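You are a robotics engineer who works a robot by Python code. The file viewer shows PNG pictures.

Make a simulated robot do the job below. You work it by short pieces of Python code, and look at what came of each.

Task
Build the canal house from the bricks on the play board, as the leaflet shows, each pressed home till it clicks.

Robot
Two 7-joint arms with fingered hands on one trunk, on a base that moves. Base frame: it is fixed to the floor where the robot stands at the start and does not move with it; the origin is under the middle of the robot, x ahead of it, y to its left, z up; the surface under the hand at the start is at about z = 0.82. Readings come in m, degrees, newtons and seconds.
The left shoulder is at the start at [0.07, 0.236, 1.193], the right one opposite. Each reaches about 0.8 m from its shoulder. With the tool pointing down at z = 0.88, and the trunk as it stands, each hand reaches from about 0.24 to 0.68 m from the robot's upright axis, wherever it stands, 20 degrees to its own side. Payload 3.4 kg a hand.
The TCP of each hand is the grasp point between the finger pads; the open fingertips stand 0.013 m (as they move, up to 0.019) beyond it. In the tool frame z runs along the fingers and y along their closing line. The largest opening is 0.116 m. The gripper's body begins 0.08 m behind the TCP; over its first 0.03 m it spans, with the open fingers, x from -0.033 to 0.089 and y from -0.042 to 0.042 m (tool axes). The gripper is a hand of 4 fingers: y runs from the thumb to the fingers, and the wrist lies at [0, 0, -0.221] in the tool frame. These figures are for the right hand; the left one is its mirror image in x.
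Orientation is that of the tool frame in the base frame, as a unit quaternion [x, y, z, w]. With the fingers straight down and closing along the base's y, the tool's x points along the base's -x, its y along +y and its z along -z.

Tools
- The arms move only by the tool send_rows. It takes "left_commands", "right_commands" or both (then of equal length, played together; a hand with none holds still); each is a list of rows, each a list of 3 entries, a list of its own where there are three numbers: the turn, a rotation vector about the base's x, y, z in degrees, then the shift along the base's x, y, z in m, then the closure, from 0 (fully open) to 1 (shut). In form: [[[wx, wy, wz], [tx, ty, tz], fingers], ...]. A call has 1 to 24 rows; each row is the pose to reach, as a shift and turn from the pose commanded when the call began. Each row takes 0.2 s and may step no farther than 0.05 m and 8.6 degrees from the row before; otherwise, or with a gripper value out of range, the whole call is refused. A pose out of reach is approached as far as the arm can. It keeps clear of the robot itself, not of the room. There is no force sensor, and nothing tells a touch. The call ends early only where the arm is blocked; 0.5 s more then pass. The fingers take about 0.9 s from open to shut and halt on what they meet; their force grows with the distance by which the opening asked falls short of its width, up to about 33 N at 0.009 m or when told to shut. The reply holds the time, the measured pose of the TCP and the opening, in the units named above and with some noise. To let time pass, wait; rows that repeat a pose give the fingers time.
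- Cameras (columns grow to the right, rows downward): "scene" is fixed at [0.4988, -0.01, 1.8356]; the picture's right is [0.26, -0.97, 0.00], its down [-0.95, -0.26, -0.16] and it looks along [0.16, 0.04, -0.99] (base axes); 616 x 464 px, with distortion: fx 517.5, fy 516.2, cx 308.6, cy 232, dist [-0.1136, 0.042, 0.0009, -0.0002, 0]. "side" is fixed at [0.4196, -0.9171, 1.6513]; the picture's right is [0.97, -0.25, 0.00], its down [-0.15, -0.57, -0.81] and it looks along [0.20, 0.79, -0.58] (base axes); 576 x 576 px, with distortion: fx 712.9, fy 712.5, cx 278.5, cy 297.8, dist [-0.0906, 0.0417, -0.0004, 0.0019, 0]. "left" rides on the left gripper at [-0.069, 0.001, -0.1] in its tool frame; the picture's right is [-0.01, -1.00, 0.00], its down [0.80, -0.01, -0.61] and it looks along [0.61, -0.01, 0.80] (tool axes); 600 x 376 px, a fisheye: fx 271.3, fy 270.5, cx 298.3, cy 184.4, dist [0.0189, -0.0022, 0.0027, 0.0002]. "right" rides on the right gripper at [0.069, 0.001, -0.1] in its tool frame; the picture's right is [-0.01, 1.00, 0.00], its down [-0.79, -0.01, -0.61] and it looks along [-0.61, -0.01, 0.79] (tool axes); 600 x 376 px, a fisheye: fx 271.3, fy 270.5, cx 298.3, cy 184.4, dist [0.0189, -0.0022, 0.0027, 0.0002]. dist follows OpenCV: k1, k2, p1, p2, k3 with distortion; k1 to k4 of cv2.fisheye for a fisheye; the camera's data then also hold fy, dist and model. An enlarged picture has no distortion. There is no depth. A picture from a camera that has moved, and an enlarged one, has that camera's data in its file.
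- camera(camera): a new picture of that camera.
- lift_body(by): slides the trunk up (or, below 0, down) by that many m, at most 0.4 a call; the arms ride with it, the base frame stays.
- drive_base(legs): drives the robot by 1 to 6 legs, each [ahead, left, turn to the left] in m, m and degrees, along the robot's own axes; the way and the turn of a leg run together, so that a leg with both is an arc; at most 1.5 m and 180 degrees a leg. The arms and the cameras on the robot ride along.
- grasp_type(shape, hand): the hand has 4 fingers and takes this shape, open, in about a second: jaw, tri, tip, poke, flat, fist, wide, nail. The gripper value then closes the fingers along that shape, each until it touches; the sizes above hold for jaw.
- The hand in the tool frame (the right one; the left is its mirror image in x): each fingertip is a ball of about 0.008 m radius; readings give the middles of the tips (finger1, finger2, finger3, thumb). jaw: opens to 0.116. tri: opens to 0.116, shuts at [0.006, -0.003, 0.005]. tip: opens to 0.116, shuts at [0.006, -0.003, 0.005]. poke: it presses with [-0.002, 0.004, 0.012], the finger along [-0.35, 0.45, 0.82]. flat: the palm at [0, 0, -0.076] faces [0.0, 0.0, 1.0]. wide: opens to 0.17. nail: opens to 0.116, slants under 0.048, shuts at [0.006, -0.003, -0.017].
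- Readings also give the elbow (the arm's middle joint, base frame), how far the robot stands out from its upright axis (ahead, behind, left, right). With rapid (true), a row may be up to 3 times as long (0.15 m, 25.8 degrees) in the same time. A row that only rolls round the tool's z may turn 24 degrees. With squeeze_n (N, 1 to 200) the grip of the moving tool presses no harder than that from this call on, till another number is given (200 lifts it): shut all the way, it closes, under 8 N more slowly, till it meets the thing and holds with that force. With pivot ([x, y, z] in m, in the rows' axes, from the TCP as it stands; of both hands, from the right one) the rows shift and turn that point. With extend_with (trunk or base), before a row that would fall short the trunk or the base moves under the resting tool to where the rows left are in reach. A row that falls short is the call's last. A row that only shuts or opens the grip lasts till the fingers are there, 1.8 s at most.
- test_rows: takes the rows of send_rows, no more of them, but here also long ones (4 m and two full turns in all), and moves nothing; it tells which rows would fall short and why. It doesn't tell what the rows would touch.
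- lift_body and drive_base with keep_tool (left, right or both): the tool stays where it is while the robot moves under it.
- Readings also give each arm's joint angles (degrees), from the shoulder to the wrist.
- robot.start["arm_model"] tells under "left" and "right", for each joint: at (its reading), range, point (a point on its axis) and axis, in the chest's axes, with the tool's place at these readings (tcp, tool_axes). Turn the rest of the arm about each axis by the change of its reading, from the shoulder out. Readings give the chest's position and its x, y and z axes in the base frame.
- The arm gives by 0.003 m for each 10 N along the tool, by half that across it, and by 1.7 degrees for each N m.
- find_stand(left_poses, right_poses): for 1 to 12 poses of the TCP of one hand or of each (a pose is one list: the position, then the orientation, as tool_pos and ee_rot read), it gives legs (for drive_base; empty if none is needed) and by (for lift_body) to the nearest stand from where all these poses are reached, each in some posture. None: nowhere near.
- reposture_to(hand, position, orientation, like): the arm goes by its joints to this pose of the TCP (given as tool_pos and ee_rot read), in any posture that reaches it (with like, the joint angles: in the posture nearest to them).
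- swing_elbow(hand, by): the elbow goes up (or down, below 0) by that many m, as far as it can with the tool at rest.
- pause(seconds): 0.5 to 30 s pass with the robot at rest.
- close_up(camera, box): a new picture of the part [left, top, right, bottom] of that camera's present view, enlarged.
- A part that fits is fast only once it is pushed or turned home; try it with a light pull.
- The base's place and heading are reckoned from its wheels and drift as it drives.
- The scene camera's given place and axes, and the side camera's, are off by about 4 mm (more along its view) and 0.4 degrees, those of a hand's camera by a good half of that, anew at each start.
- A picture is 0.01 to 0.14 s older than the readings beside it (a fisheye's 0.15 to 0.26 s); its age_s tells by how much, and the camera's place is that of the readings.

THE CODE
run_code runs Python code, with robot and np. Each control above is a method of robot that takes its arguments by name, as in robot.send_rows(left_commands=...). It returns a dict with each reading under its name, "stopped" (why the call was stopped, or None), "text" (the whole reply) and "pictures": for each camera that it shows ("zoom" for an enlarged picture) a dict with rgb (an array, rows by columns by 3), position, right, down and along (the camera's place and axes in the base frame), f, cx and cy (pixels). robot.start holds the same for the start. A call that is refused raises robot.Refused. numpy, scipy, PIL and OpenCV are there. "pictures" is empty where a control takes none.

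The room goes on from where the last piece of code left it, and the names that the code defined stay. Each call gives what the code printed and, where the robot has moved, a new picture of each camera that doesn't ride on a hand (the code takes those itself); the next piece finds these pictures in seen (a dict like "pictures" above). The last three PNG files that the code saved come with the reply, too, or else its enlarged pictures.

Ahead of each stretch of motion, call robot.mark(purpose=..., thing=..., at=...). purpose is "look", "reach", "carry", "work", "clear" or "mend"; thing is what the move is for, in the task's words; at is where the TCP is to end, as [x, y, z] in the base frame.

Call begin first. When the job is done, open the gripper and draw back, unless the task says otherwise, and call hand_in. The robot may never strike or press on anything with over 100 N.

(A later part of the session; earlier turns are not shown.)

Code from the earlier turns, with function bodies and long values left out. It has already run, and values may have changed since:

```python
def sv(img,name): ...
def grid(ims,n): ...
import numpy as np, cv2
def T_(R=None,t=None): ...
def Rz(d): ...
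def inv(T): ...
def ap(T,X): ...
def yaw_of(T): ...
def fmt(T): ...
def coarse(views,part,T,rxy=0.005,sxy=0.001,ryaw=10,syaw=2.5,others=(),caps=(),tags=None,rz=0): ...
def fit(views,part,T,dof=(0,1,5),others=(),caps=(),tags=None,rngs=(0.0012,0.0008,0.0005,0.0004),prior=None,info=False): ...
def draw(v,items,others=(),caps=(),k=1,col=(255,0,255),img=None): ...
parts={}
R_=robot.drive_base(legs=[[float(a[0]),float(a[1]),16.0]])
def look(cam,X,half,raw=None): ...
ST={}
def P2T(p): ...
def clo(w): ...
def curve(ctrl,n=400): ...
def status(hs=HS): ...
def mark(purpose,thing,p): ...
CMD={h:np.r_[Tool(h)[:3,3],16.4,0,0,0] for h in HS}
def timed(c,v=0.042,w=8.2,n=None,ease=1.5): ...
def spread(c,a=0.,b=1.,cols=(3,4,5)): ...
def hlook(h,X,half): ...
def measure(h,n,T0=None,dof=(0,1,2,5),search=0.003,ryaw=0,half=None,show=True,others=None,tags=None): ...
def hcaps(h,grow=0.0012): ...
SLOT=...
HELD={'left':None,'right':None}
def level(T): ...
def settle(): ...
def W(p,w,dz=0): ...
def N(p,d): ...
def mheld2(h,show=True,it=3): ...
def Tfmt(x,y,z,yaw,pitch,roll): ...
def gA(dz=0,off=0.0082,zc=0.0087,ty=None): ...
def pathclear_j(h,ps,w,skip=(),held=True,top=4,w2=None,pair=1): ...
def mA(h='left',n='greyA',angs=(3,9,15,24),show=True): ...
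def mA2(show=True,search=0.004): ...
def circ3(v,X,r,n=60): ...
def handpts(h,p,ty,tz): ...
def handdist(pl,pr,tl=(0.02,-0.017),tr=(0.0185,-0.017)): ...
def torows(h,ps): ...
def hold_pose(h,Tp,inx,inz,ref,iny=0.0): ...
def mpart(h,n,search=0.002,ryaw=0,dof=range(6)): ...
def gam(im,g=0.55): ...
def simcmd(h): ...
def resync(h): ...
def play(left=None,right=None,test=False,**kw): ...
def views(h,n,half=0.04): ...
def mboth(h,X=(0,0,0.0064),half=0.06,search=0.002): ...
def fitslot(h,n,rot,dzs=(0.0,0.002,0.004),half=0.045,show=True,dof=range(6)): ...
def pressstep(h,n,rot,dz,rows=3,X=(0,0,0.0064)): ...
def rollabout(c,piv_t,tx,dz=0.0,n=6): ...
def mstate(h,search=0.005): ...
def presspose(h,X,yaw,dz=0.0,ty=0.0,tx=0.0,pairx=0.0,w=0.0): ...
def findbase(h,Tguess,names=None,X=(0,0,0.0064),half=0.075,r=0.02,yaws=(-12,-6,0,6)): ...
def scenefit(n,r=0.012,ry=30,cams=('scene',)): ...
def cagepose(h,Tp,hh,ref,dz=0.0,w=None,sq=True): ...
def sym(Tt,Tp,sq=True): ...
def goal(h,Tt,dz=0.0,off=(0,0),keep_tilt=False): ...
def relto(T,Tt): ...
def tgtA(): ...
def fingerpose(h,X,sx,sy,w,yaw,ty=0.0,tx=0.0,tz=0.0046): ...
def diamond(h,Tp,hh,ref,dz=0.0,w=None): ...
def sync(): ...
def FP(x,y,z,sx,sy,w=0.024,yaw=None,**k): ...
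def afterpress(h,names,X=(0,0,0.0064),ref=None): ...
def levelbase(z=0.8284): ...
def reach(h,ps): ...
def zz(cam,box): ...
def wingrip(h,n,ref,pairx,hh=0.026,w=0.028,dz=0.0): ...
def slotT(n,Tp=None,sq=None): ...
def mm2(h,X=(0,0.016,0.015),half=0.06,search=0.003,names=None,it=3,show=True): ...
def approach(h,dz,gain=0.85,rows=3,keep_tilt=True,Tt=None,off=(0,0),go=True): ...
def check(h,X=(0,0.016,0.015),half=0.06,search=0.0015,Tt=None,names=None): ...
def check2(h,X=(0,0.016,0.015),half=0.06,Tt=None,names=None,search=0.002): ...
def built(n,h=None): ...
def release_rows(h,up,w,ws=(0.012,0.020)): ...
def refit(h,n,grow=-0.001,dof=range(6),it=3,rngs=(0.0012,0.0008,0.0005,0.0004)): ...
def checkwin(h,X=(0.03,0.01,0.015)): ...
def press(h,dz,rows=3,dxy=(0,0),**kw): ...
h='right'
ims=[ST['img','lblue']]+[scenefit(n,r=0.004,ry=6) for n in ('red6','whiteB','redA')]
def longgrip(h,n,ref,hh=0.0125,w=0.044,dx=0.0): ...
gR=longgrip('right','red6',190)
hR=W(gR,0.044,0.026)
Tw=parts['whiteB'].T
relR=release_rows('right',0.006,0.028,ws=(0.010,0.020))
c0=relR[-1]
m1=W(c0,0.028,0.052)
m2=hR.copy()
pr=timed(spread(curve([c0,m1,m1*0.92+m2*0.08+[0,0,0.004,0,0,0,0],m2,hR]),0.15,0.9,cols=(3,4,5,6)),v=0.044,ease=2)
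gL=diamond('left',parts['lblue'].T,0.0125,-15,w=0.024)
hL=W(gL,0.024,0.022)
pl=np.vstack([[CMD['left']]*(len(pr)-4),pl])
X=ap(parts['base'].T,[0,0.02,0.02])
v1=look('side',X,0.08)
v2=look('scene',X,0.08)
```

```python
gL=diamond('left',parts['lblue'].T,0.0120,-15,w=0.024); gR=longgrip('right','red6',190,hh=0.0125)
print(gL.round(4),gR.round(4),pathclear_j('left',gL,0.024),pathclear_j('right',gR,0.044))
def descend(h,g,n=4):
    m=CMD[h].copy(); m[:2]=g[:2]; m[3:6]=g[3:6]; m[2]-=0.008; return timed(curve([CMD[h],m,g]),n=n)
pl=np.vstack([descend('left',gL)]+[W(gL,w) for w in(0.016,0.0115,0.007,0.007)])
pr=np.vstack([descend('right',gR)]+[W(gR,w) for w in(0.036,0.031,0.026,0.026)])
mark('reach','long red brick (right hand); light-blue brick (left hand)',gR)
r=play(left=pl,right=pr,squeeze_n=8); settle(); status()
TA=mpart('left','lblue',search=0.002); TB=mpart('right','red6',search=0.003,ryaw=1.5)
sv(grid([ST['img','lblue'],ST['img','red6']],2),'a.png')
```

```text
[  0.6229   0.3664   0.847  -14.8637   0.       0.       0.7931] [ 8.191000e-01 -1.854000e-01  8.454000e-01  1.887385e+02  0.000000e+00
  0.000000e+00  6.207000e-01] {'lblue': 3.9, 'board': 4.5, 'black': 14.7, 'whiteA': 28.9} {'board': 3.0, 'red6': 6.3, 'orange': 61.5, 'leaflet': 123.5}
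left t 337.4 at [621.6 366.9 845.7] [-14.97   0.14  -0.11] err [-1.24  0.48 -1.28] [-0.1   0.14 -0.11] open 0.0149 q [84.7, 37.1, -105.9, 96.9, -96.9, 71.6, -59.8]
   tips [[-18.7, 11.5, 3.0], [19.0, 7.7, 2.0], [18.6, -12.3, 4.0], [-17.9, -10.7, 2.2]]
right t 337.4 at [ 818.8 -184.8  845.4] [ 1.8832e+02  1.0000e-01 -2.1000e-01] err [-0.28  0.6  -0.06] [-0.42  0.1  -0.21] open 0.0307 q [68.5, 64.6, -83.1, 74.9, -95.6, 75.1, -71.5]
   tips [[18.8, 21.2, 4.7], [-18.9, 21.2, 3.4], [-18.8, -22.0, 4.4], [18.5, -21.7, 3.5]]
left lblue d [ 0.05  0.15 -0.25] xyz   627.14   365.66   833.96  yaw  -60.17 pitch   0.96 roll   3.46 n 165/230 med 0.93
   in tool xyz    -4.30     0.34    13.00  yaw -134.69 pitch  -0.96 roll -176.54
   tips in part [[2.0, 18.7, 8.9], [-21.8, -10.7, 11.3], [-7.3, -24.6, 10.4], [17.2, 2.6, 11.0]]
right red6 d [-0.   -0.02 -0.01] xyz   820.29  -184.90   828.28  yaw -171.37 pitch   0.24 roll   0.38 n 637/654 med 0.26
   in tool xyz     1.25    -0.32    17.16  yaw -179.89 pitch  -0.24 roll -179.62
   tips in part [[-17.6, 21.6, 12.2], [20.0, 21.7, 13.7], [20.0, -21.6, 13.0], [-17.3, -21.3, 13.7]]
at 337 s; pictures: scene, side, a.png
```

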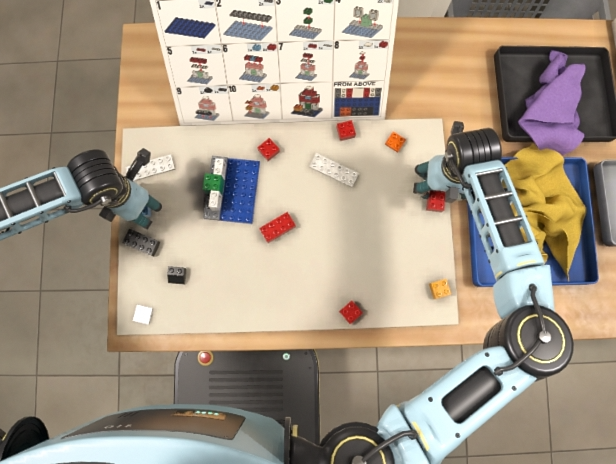

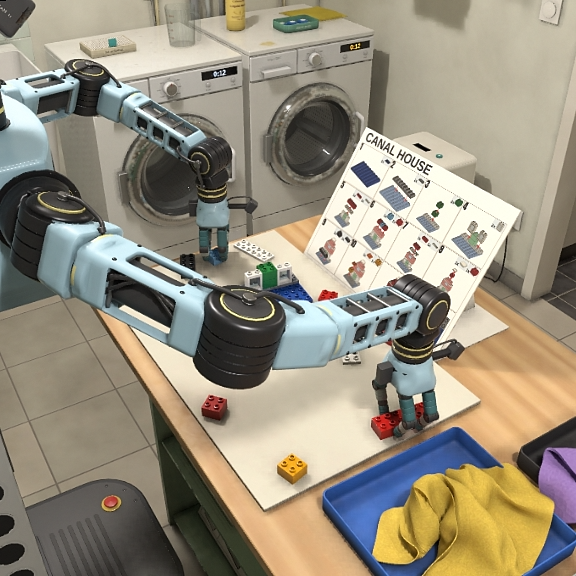

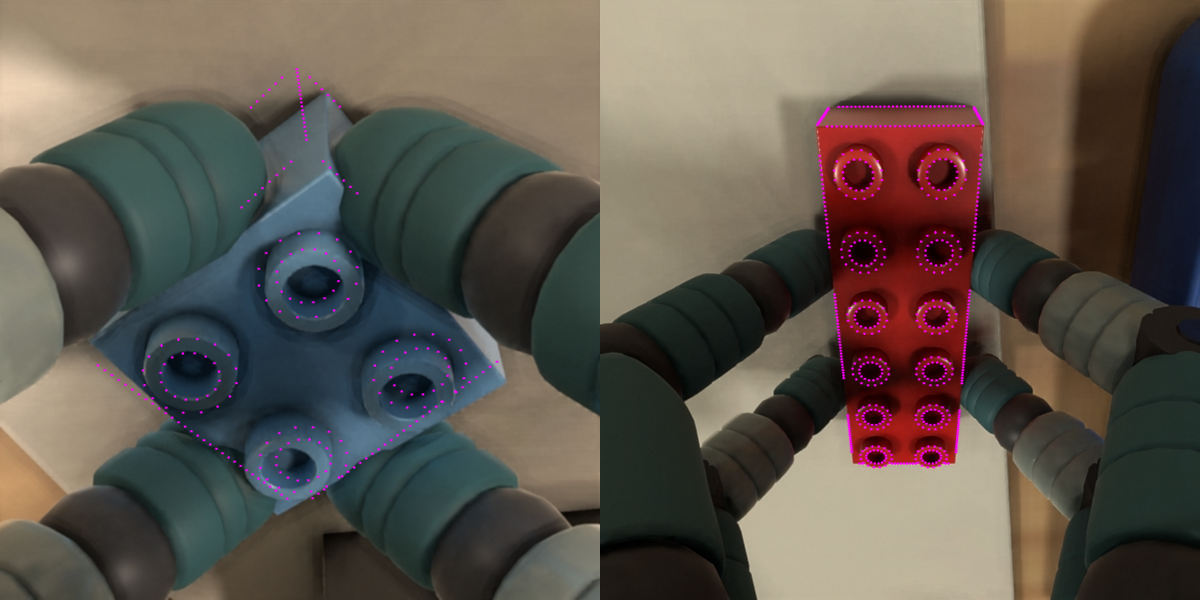

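```python
HELD['right']=('red6',inv(P2T(CMD['right']))@parts['red6'].T)
parts['lblue'].T=Tfmt(622.9,366.4,829.7,-66,0,0)
TA=mpart('left','lblue',search=0.003,ryaw=9,dof=(0,1,2,5)); TA=mpart('left','lblue',search=0)
sv(ST['img','lblue'],'a.png')
```

```text
left lblue d [ 0.06 -0.02  0.09] xyz   622.57   366.00   830.68  yaw  -66.27 pitch   0.00 roll   0.00 n 199/206 med 0.40
   in tool xyz     0.20    -0.50    16.27  yaw -128.60 pitch   0.00 roll -180.00
   tips in part [[2.4, 22.3, 13.3], [-18.1, -9.6, 14.3], [-2.3, -21.7, 12.3], [19.3, 7.8, 14.1]]
left lblue d [-0.01  0.05 -0.07] xyz   623.00   365.82   830.98  yaw  -66.13 pitch  -0.59 roll   0.26 n 198/210 med 0.29
   in tool xyz    -0.26    -0.57    15.97  yaw -128.73 pitch   0.59 roll -179.74
   tips in part [[2.3, 22.0, 12.9], [-18.4, -9.8, 14.2], [-2.5, -22.0, 12.1], [19.1, 7.5, 13.5]]
at 337 s; pictures: a.png
```

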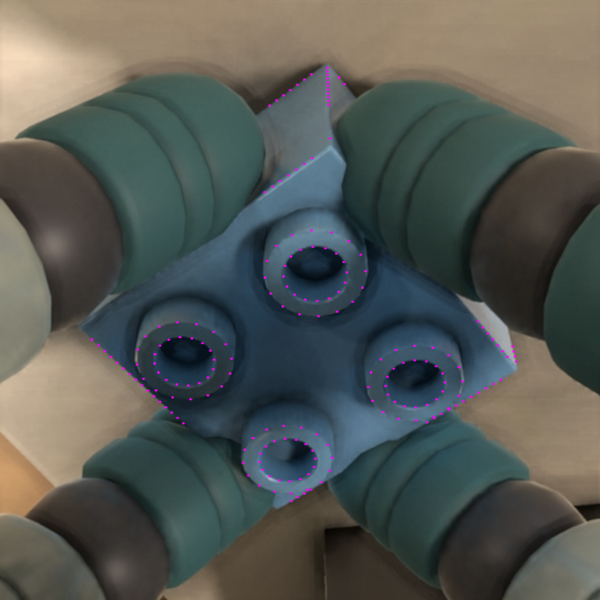

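```python
HELD['left']=('lblue',inv(P2T(CMD['left']))@parts['lblue'].T)
SLOT['whiteA'],SLOT['whiteB']=SLOT['whiteB'],SLOT['whiteA']; print(SLOT['whiteA'],SLOT['whiteB'])
h='right'
def onto(n,m,ref,dx=0.0,dy=0.0):
    Tt=parts[m].T@T_(None,[dx,dy,parts[m].h*0.0064]); return sym(Tt,T_(Rz(ref)),parts[n].nx==parts[n].ny)
Tt=onto('red6','whiteB',yaw_of(parts['red6'].T)+70); print(fmt(Tt))
g=goal(h,Tt,0.014,keep_tilt=True); ax=P2T(g)[:3,0]; g[:3]-=0.022*ax; print(g.round(4),ax.round(2))
c0=CMD[h]; m1=W(c0,0.026,0.03); m2=g.copy(); m2[2]+=0.012
pr=timed(spread(curve([c0,m1,m2,g]),0.1,0.9,cols=(3,)),v=0.04); print(len(pr),pathclear_j(h,pr,0.028))
mark('carry','long red brick',g)
r=play(right=pr); settle(); status([h])
mheld2(h); T=measure(h,'whiteB',search=0.004,ryaw=1.5,dof=(0,1,2,5),half=0.06,show=False); T=measure(h,'whiteB',T,search=0,dof=range(6),half=0.06); parts['whiteB'].T=T
def relloc(n,Tt): return fmt(inv(Tt)@parts[n].T)
print('rel',relloc('red6',onto('red6','whiteB',yaw_of(parts['red6'].T))))
sv(grid([ST['img','red6'],ST['img','whiteB']],2),'a.png')
```

```text
(0, 2, 15) (0, 2, 8)
xyz   800.58    20.84   834.40  yaw -101.17 pitch   0.00 roll   0.00
[ 7.96400e-01 -2.00000e-03  8.65600e-01  2.58949e+02  0.00000e+00
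  0.00000e+00  7.75900e-01] [0.19 0.98 0.  ]
12 {'whiteB': 9.7, 'board': 10.0, 'orange': 28.4, 'redB': 37.9}
right t 341.5 at [796.2  -2.5 865.8] [ 2.5858e+02  4.0000e-02 -1.9000e-01] err [-0.19 -0.51  0.2 ] [-0.37  0.04 -0.19] open 0.0306 q [75.6, 47.3, -88.3, 82.9, -98.7, 79.8, -115.9]
   tips [[18.8, 21.2, 4.7], [-18.9, 21.2, 3.4], [-18.8, -22.0, 4.4], [18.5, -21.7, 3.5]]
right red6 d [-0. -0. -0.] xyz   796.33    -0.65   848.51  yaw -101.12 pitch   0.26 roll   0.15 n 645/654 med 0.22
   in tool xyz     1.34    -0.37    17.05  yaw -179.93 pitch  -0.26 roll -179.85 moved [ 0.09 -0.05 -0.11]
right whiteB d [ 0.05  0.05 -0.51] xyz   800.90    20.38   828.31  yaw -100.69 pitch   0.52 roll   0.33 n 194/194 med 0.20
rel xyz    21.34    -0.47    14.00  yaw   -0.43 pitch  -0.26 roll  -0.18
at 342 s; pictures: scene, side, a.png
```

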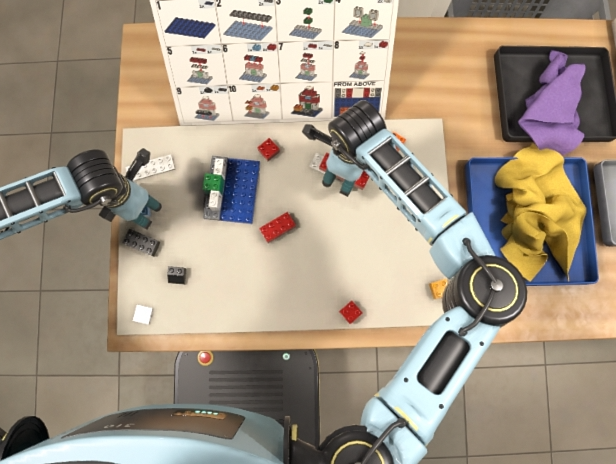

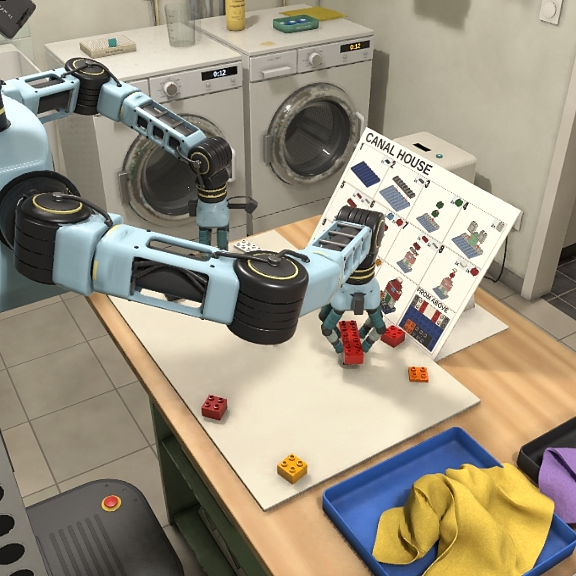

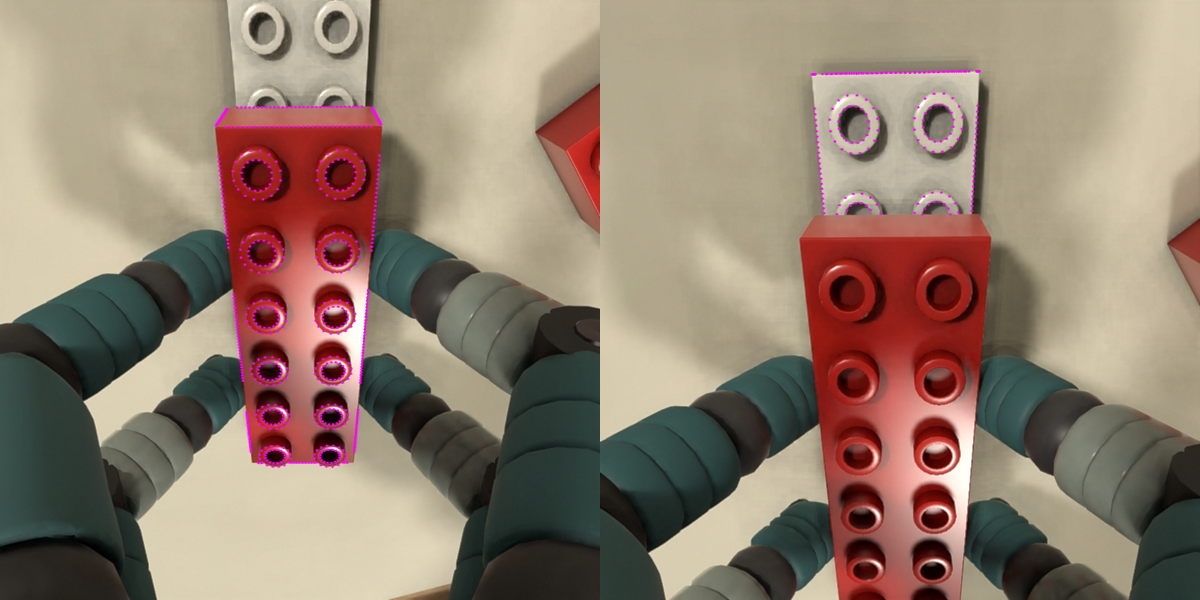

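```python
h='right'; parts['whiteB'].T=level(parts['whiteB'].T)
Tt=onto('red6','whiteB',yaw_of(parts['red6'].T)); approach(h,0.0062,gain=1.0,rows=4,Tt=Tt)
def checkon(h,n,m,dx=0.0,half=0.06,search=0.002,dof=(0,1,5),dz=None):
    mheld2(h); T=parts[m].T
    if dz is None: dz=0.8284-(R_[h+'_tool_pos'][2]-CMD[h][2])
    T[2,3]=dz
    T=measure(h,m,T,search=0,dof=dof,half=half,show=False); T=measure(h,m,T,search=0,dof=dof,half=half); parts[m].T=T
    print('rel',relloc(n,onto(n,m,yaw_of(parts[n].T),dx)))
    v=look('side',parts[n].T[:3,3],0.05)
    return grid([ST['img',n],ST['img',m],gam(v.rgb,0.7)],3)
sv(checkon(h,'red6','whiteB'),'a.png')
```

```text
right t 343.3 at [801.6  19.  858.1] [ 2.5913e+02  9.0000e-02 -1.6000e-01] err [ 0.53 -0.    0.13] [-0.25  0.09 -0.16] open 0.0306 q [75.3, 42.5, -88.5, 78.4, -99.0, 79.5, -116.1]
   tips [[18.8, 21.2, 4.7], [-18.9, 21.2, 3.4], [-18.8, -22.0, 4.4], [18.5, -21.7, 3.5]]
right red6 d [-0.   -0.   -0.01] xyz   800.87    20.33   840.89  yaw -100.70 pitch   0.18 roll   0.10 n 646/655 med 0.25
   in tool xyz     1.28    -0.40    17.07  yaw -179.92 pitch  -0.18 roll -179.90 moved [-0.06 -0.02  0.02]
right whiteB d [ 0.78 -0.89  0.  ] xyz   800.40    18.78   828.56  yaw -100.64 pitch   0.00 roll   0.00 n 25/26 med 0.16
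rel xyz    -1.61     0.18     5.93  yaw   -0.06 pitch   0.18 roll   0.10
at 343 s; pictures: scene, side, a.png
```

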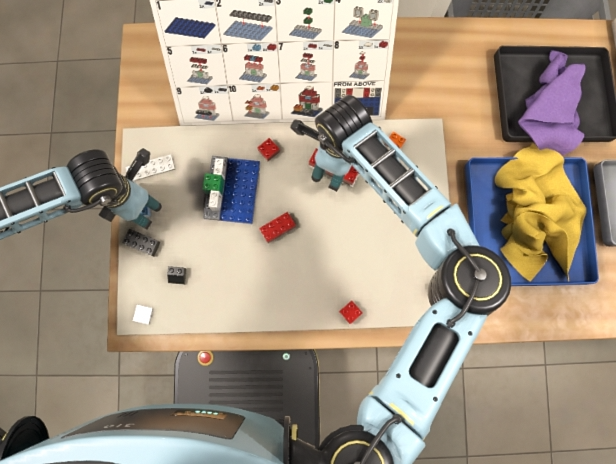

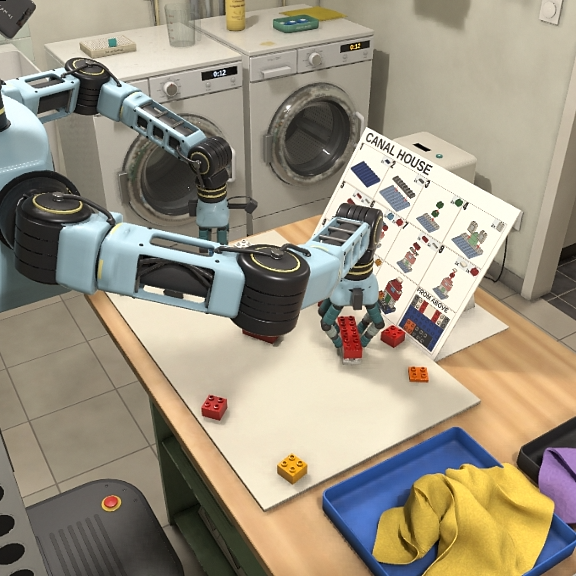

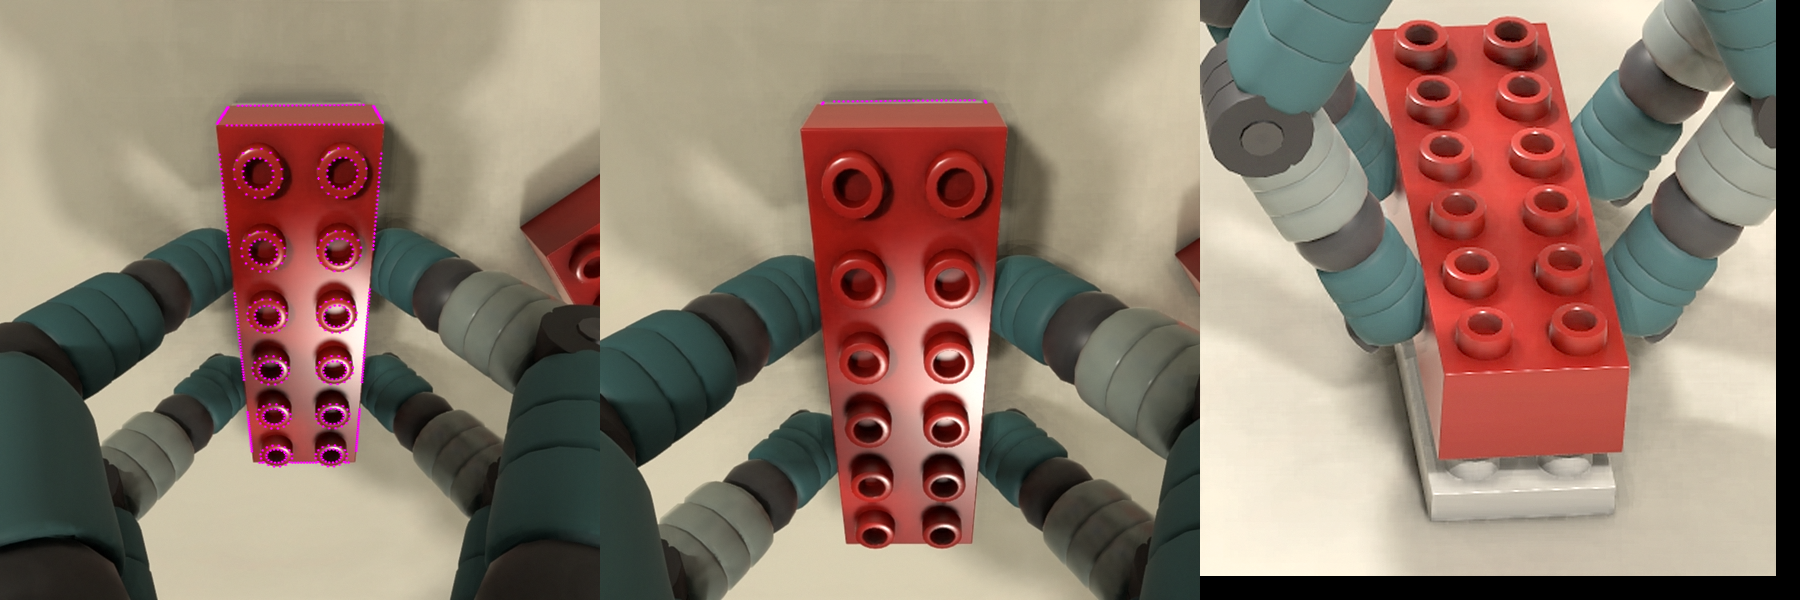

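```python
def siderel(n,m,cam='side',half=0.06,dx=0.0,h='right'):
    v=look(cam,parts[n].T[:3,3],half); caps=hcaps(h); out=[]
    Tn=coarse([v],parts[n],parts[n].T,rxy=0.004,sxy=0.00075,rz=0,ryaw=0,syaw=1,others=[],caps=caps)
    for i in range(2): Tn,st,ms=fit([v],parts[n],Tn,dof=(0,1,5),others=[],caps=caps,info=True)
    d=Tn[:3,3]-parts[n].T[:3,3]; Tm=parts[m].T.copy(); Tm[:3,3]+=d
    keep=parts[n].T; parts[n].T=Tn
    Tm=coarse([v],parts[m],Tm,rxy=0.002,sxy=0.0005,rz=0,ryaw=0,syaw=1,others=[parts[n]],caps=caps)
    for i in range(2): Tm,st2,ms=fit([v],parts[m],Tm,dof=(0,1,5),others=[parts[n]],caps=caps,info=True)
    img=draw(v,[(parts[n],Tn),(parts[m],Tm)],[parts[n]],caps); parts[n].T=keep
    print(st,st2,'shift',(d*1000).round(1),'rel',fmt(inv(sym(Tm@T_(None,[dx,0,parts[m].h*0.0064]),Tn,False))@Tn)); return img
sv(cv2.resize(siderel('red6','whiteB'),None,fx=1.7,fy=1.7),'a.png')
```

```text
{'n': 668, 'nvis': 674, 'med': 0.32905570703885223} {'n': 90, 'nvis': 119, 'med': 0.23949476134275677} shift [1.1 2.8 0. ] rel xyz    -2.60     2.40     5.93  yaw   -0.03 pitch   0.18 roll   0.09
at 343 s; pictures: a.png
```

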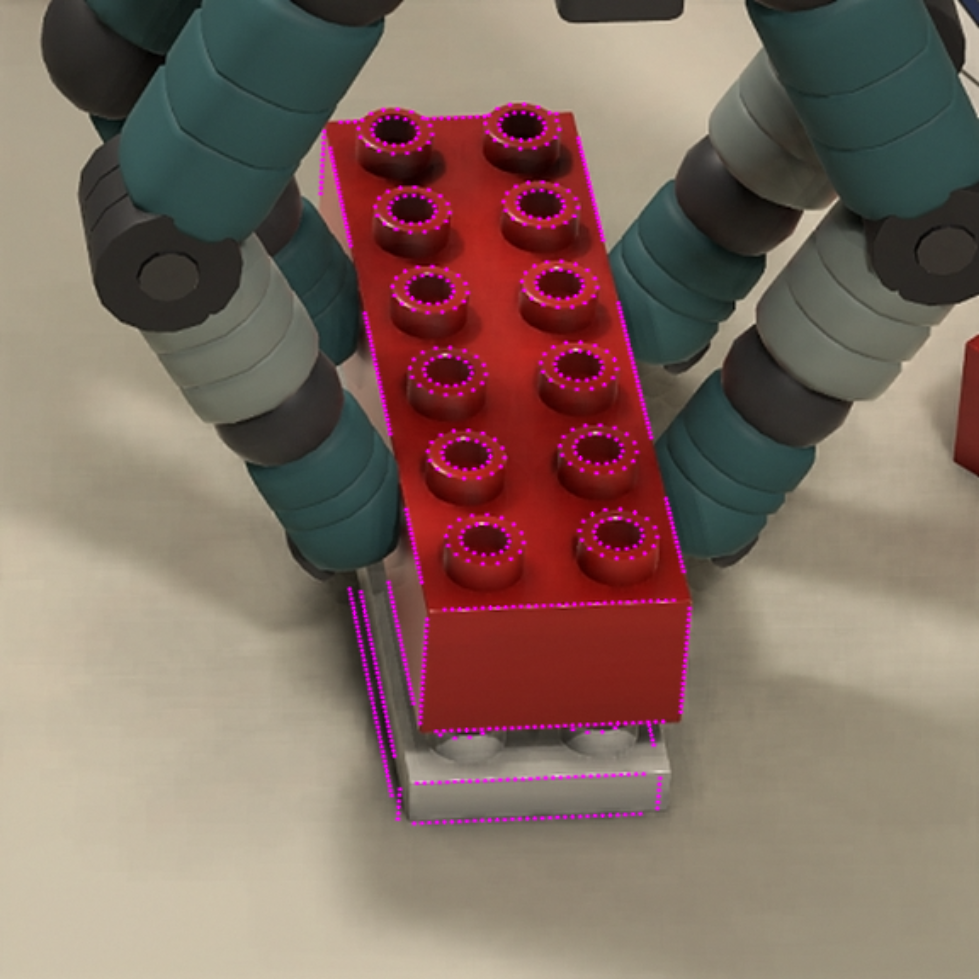

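```python
Tb=parts['red6'].T; L=parts['red6'].dims()[0]/2; Wd=parts['red6'].dims()[1]/2
vh=hlook('right',ap(Tb,[-L,0,0]),0.024); vs=look('side',ap(Tb,[L,0,0.002]),0.028)
def pts(v,X): return v.proj(np.array(X))
Tp=Tb@T_(None,[0,0,-0.0060-0.0064])
im1=gam(vh.rgb,0.8).copy(); im2=gam(vs.rgb,0.8).copy()
print('hand: brick bottom',pts(vh,ap(Tb,[[-L,Wd,0],[-L,-Wd,0]])).round(1).tolist(),'plate top',pts(vh,ap(Tp,[[-L,Wd,0.0064],[-L,-Wd,0.0064]])).round(1).tolist(),'plate bottom',pts(vh,ap(Tp,[[-L,Wd,0],[-L,-Wd,0]])).round(1).tolist())
print('side: brick bottom',pts(vs,ap(Tb,[[L,Wd,0],[L,-Wd,0]])).round(1).tolist(),'plate top',pts(vs,ap(Tp,[[L,Wd,0.0064],[L,-Wd,0.0064]])).round(1).tolist())
sv(cv2.resize(grid([im1,im2],2),None,fx=1.6,fy=1.6,interpolation=cv2.INTER_CUBIC),'a.png')
```

```text
hand: brick bottom [[469.7, 329.3], [128.2, 331.9]] plate top [[462.9, 317.3], [136.1, 319.8]] plate bottom [[456.2, 305.6], [143.8, 308.0]]
side: brick bottom [[417.7, 294.4], [148.5, 307.1]] plate top [[414.3, 333.7], [145.8, 346.4]]
at 343 s; pictures: a.png
```

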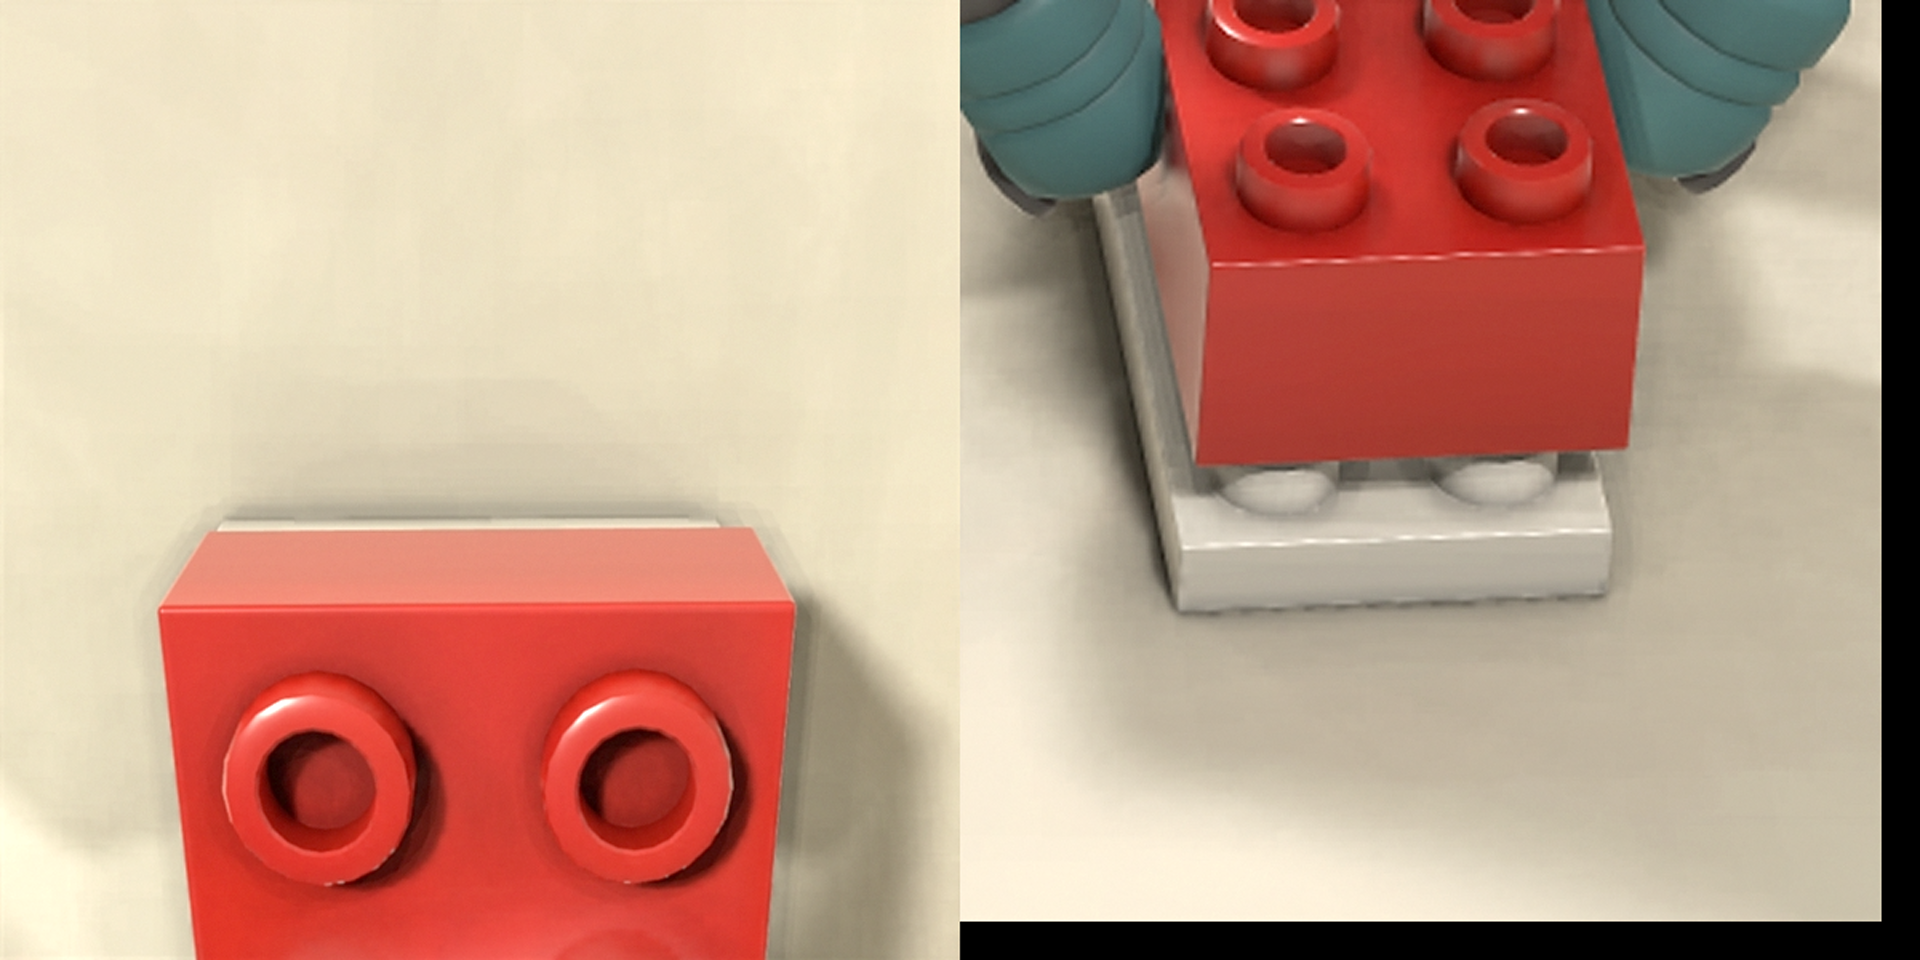

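```python
h='right'; Tb=parts['red6'].T; print(Tb[:3,:2].round(2))
Tp=level(Tb)@T_(Rz(-0.15),[0.00185,-0.0008,0]); Tp[2,3]=0.8286; parts['whiteB'].T=Tp
Tt=onto('red6','whiteB',yaw_of(Tb)); approach(h,0.0022,gain=0.7,rows=3,Tt=Tt)
def ends(h,n,dz):
    Tb=parts[n].T; L=parts[n].dims()[0]/2; Wd=parts[n].dims()[1]/2; s=np.sign((inv(Tb)@P2T(CMD[h]))[0,0]*(1 if h=='right' else -1))
    vh=hlook(h,ap(Tb,[s*L,0,0]),0.024); vs=look('side',ap(Tb,[0,0,0.002]),L+0.008)
    return cv2.resize(grid([gam(vh.rgb,0.8),gam(vs.rgb,0.8)],2),None,fx=1.5,fy=1.5,interpolation=cv2.INTER_CUBIC)
mheld2(h); sv(ends(h,'red6',0.0036),'a.png')
```

```text
[[-0.19  0.98]
 [-0.98 -0.19]
 [-0.    0.  ]]
right t 344.9 at [801.5  18.3 855.9] [ 2.5906e+02  1.5000e-01 -2.4000e-01] err [1.23 0.51 1.65] [-0.17  0.15 -0.24] open 0.0313 q [74.9, 42.7, -88.6, 78.6, -99.1, 79.1, -116.1]
   tips [[18.8, 21.2, 4.7], [-18.9, 21.2, 3.4], [-18.8, -22.0, 4.4], [18.5, -21.7, 3.5]]
right red6 d [-0.  0.  0.] xyz   799.90    19.05   837.59  yaw -100.94 pitch  -0.22 roll   0.15 n 645/656 med 0.22
   in tool xyz     1.14    -0.55    16.68  yaw -179.83 pitch   0.22 roll -179.85 moved [-0.14 -0.15 -0.39]
at 345 s; pictures: scene, side, a.png
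```

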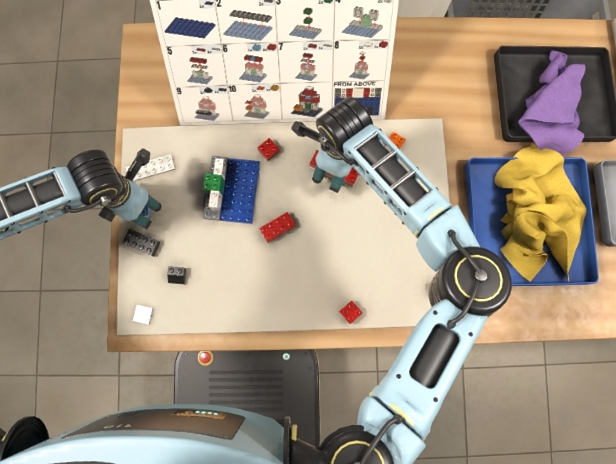

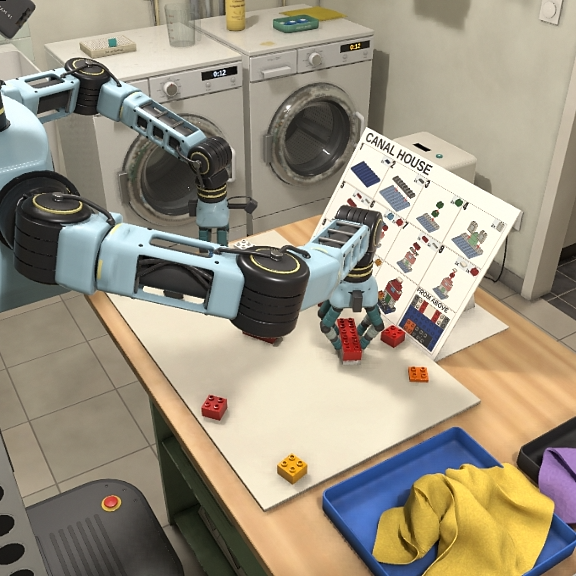

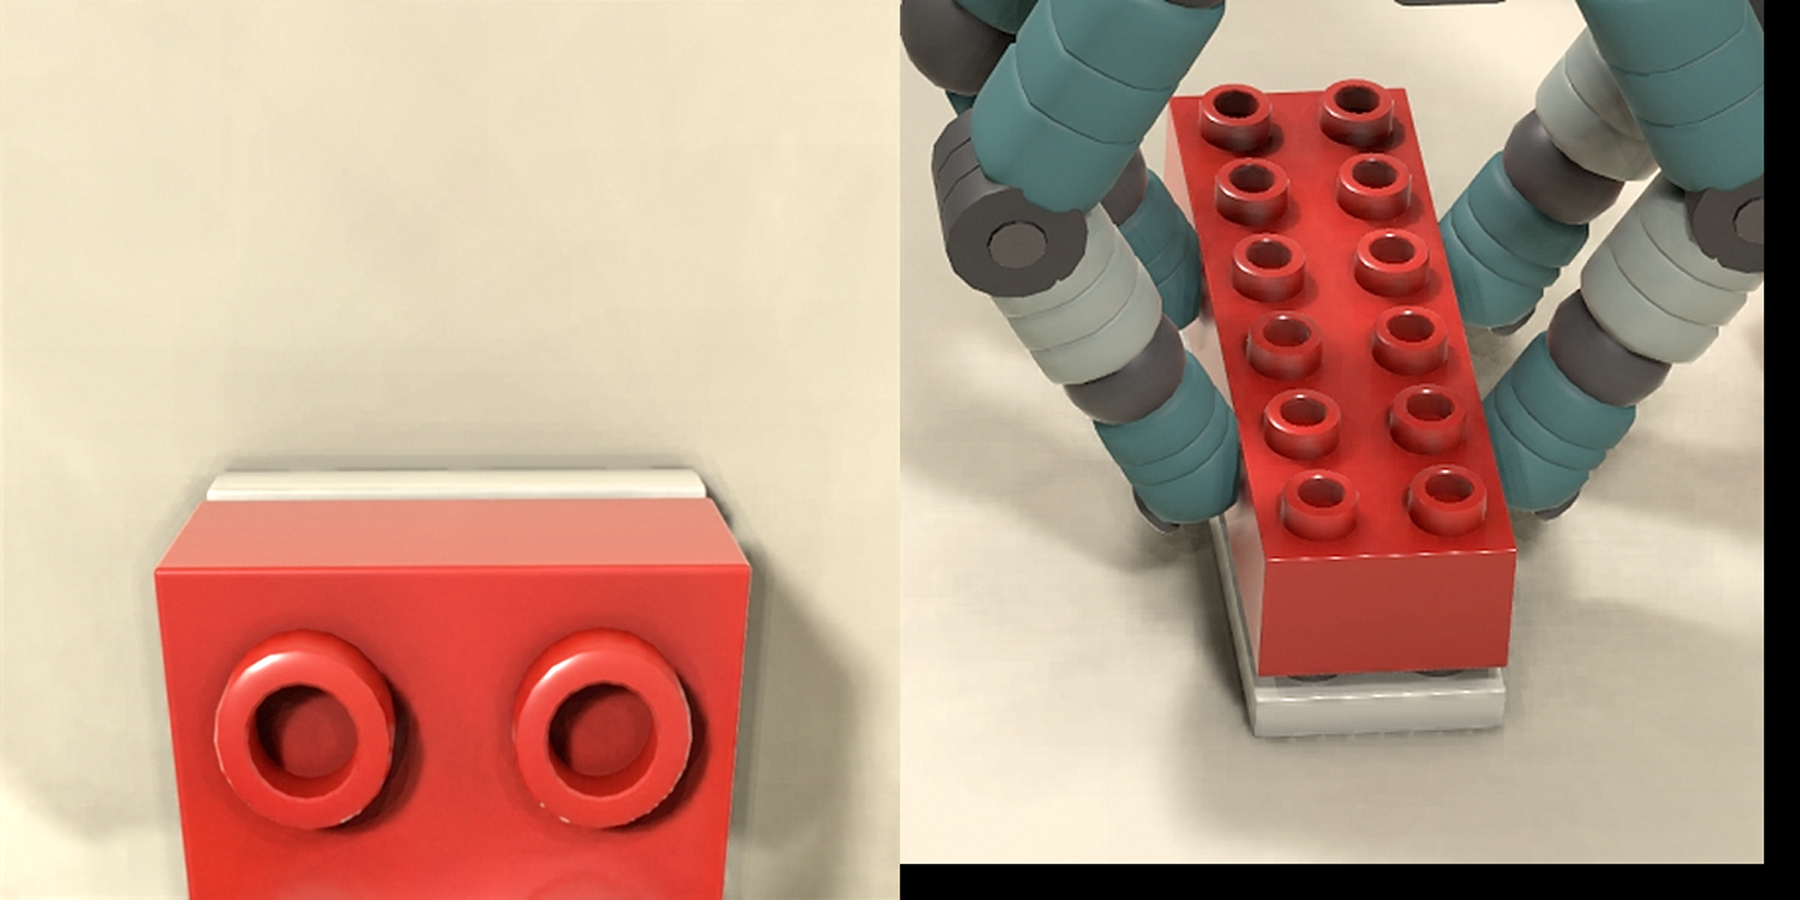

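```python
h='right'
def press2(h,dz,rows=3,w=None,**kw):
    c=CMD[h].copy()
    if w is not None: c[6]=clo(w)
    p=c.copy(); p[2]-=dz
    r=play(**{h:np.array(([c] if w is not None else [])+[c+(p-c)*(i+1)/rows for i in range(rows)])},**kw); settle(); status([h])
mark('work','long red brick onto white plate',W(CMD[h],0.021,-0.011))
press2(h,0.010,rows=4,w=0.021,squeeze_n=24)
def mheld3(h,search=0.003):
    n=HELD[h][0]; sync(); T=measure(h,n,dof=range(6),search=search,show=False); HELD[h]=(n,inv(P2T(CMD[h]))@T); return mheld2(h)
mheld3(h); parts['red6'].T[2,3]+=0; sv(ends(h,'red6',0.0036),'a.png')
```

```text
right t 347.1 at [801.1  19.1 853.8] [2.5891e+02 1.8000e-01 2.7000e-01] err [0.83 1.23 9.51] [-0.32  0.18  0.27] open 0.0314 q [74.6, 42.4, -88.6, 78.1, -99.5, 78.6, -116.1]
   tips [[18.7, 20.1, 2.7], [-19.0, 19.7, 4.4], [-18.3, -20.4, 2.9], [18.9, -21.1, 3.2]]
right red6 d [-0. -0. -0.] xyz   800.35    18.88   828.85  yaw -100.91 pitch  -0.24 roll  -0.04 n 637/647 med 0.21
   in tool xyz     1.05    -0.07    15.42  yaw -179.86 pitch   0.24 roll 179.96 moved [ 0.01  0.01 -0.  ]
at 347 s; pictures: scene, side, a.png
```

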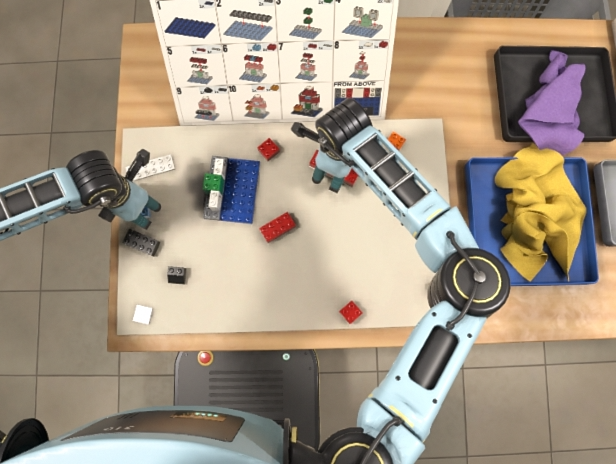

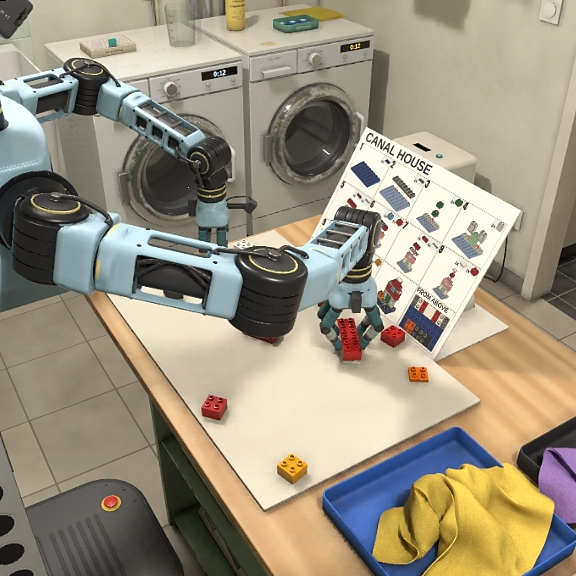

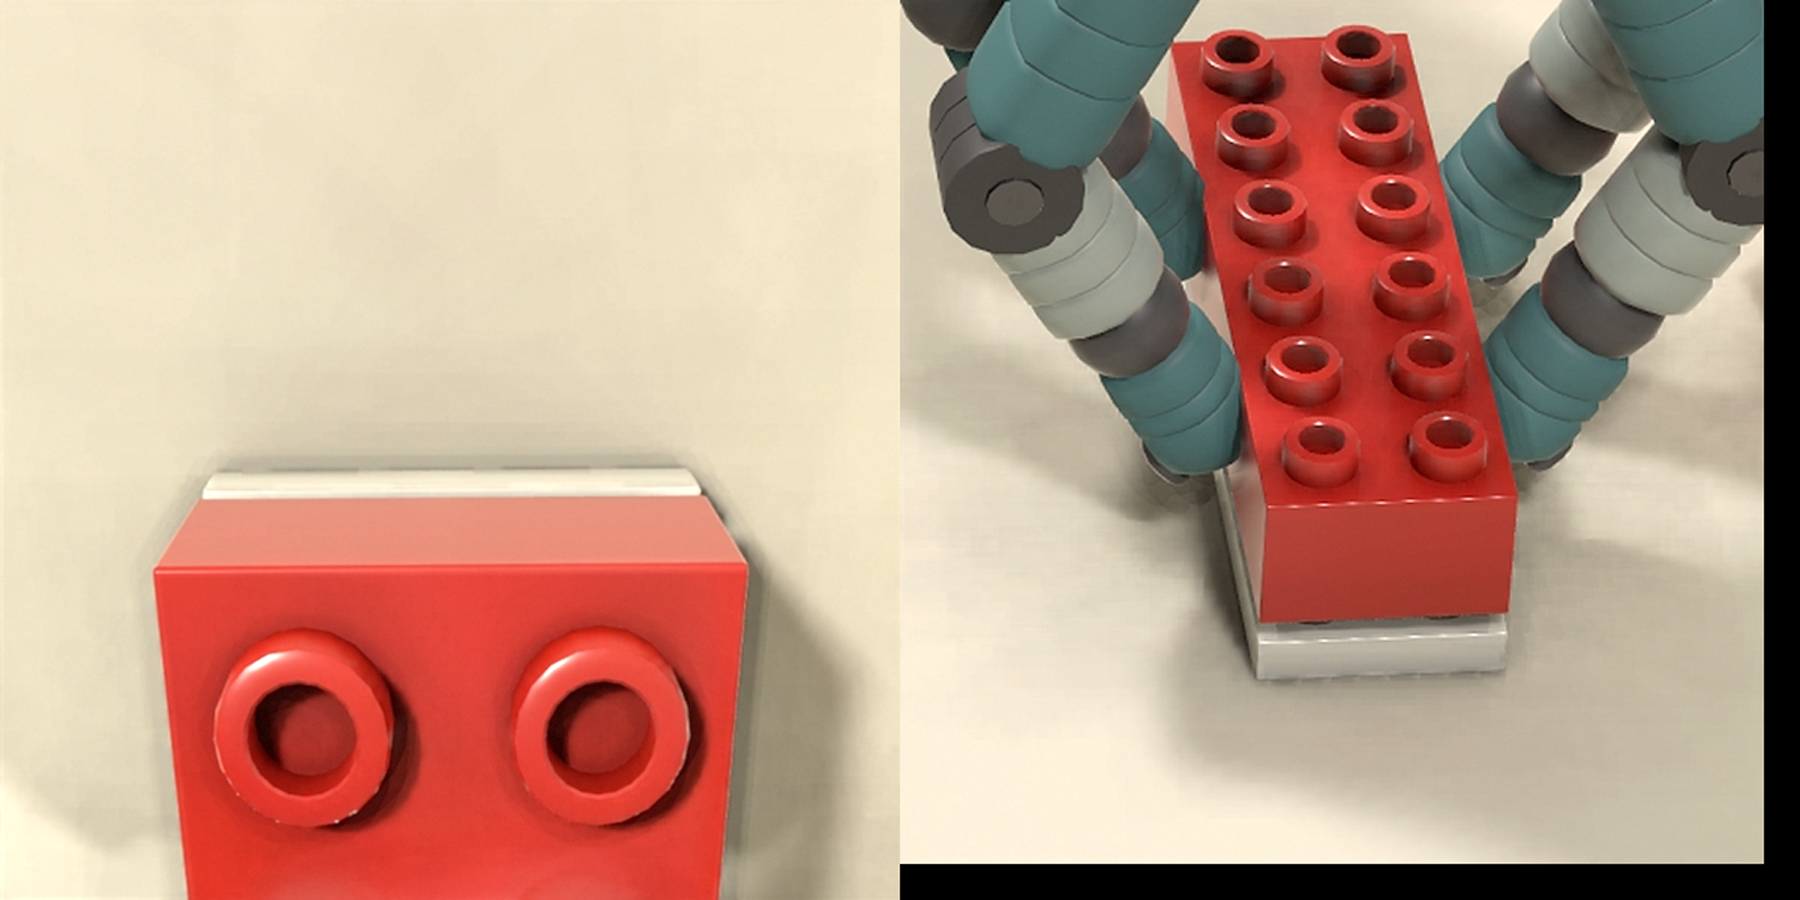

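```python
h='right'; press2(h,0.0065,rows=3)
mheld3(h); print('true z',parts['red6'].T[2,3]+R_[h+'_tool_pos'][2]-CMD[h][2]); sv(ends(h,'red6',0.0036),'a.png')
```

```text
right t 348.4 at [801.1  17.8 853.3] [2.5896e+02 2.3000e-01 3.1000e-01] err [ 8.800e-01 -1.000e-02  1.556e+01] [-0.27  0.23  0.31] open 0.0317 q [74.4, 42.1, -88.6, 77.5, -99.5, 78.3, -116.5]
   tips [[18.7, 20.1, 2.7], [-18.8, 20.2, 2.7], [-18.3, -20.4, 2.9], [18.9, -21.1, 3.2]]
right red6 d [ 0. -0. -0.] xyz   800.28    18.90   822.86  yaw -100.86 pitch  -0.22 roll  -0.15 n 645/652 med 0.23
   in tool xyz     1.06    -0.14    14.91  yaw -179.91 pitch   0.22 roll 179.85 moved [0.   0.01 0.03]
true z 0.8375871780855184
at 348 s; pictures: scene, side, a.png
```

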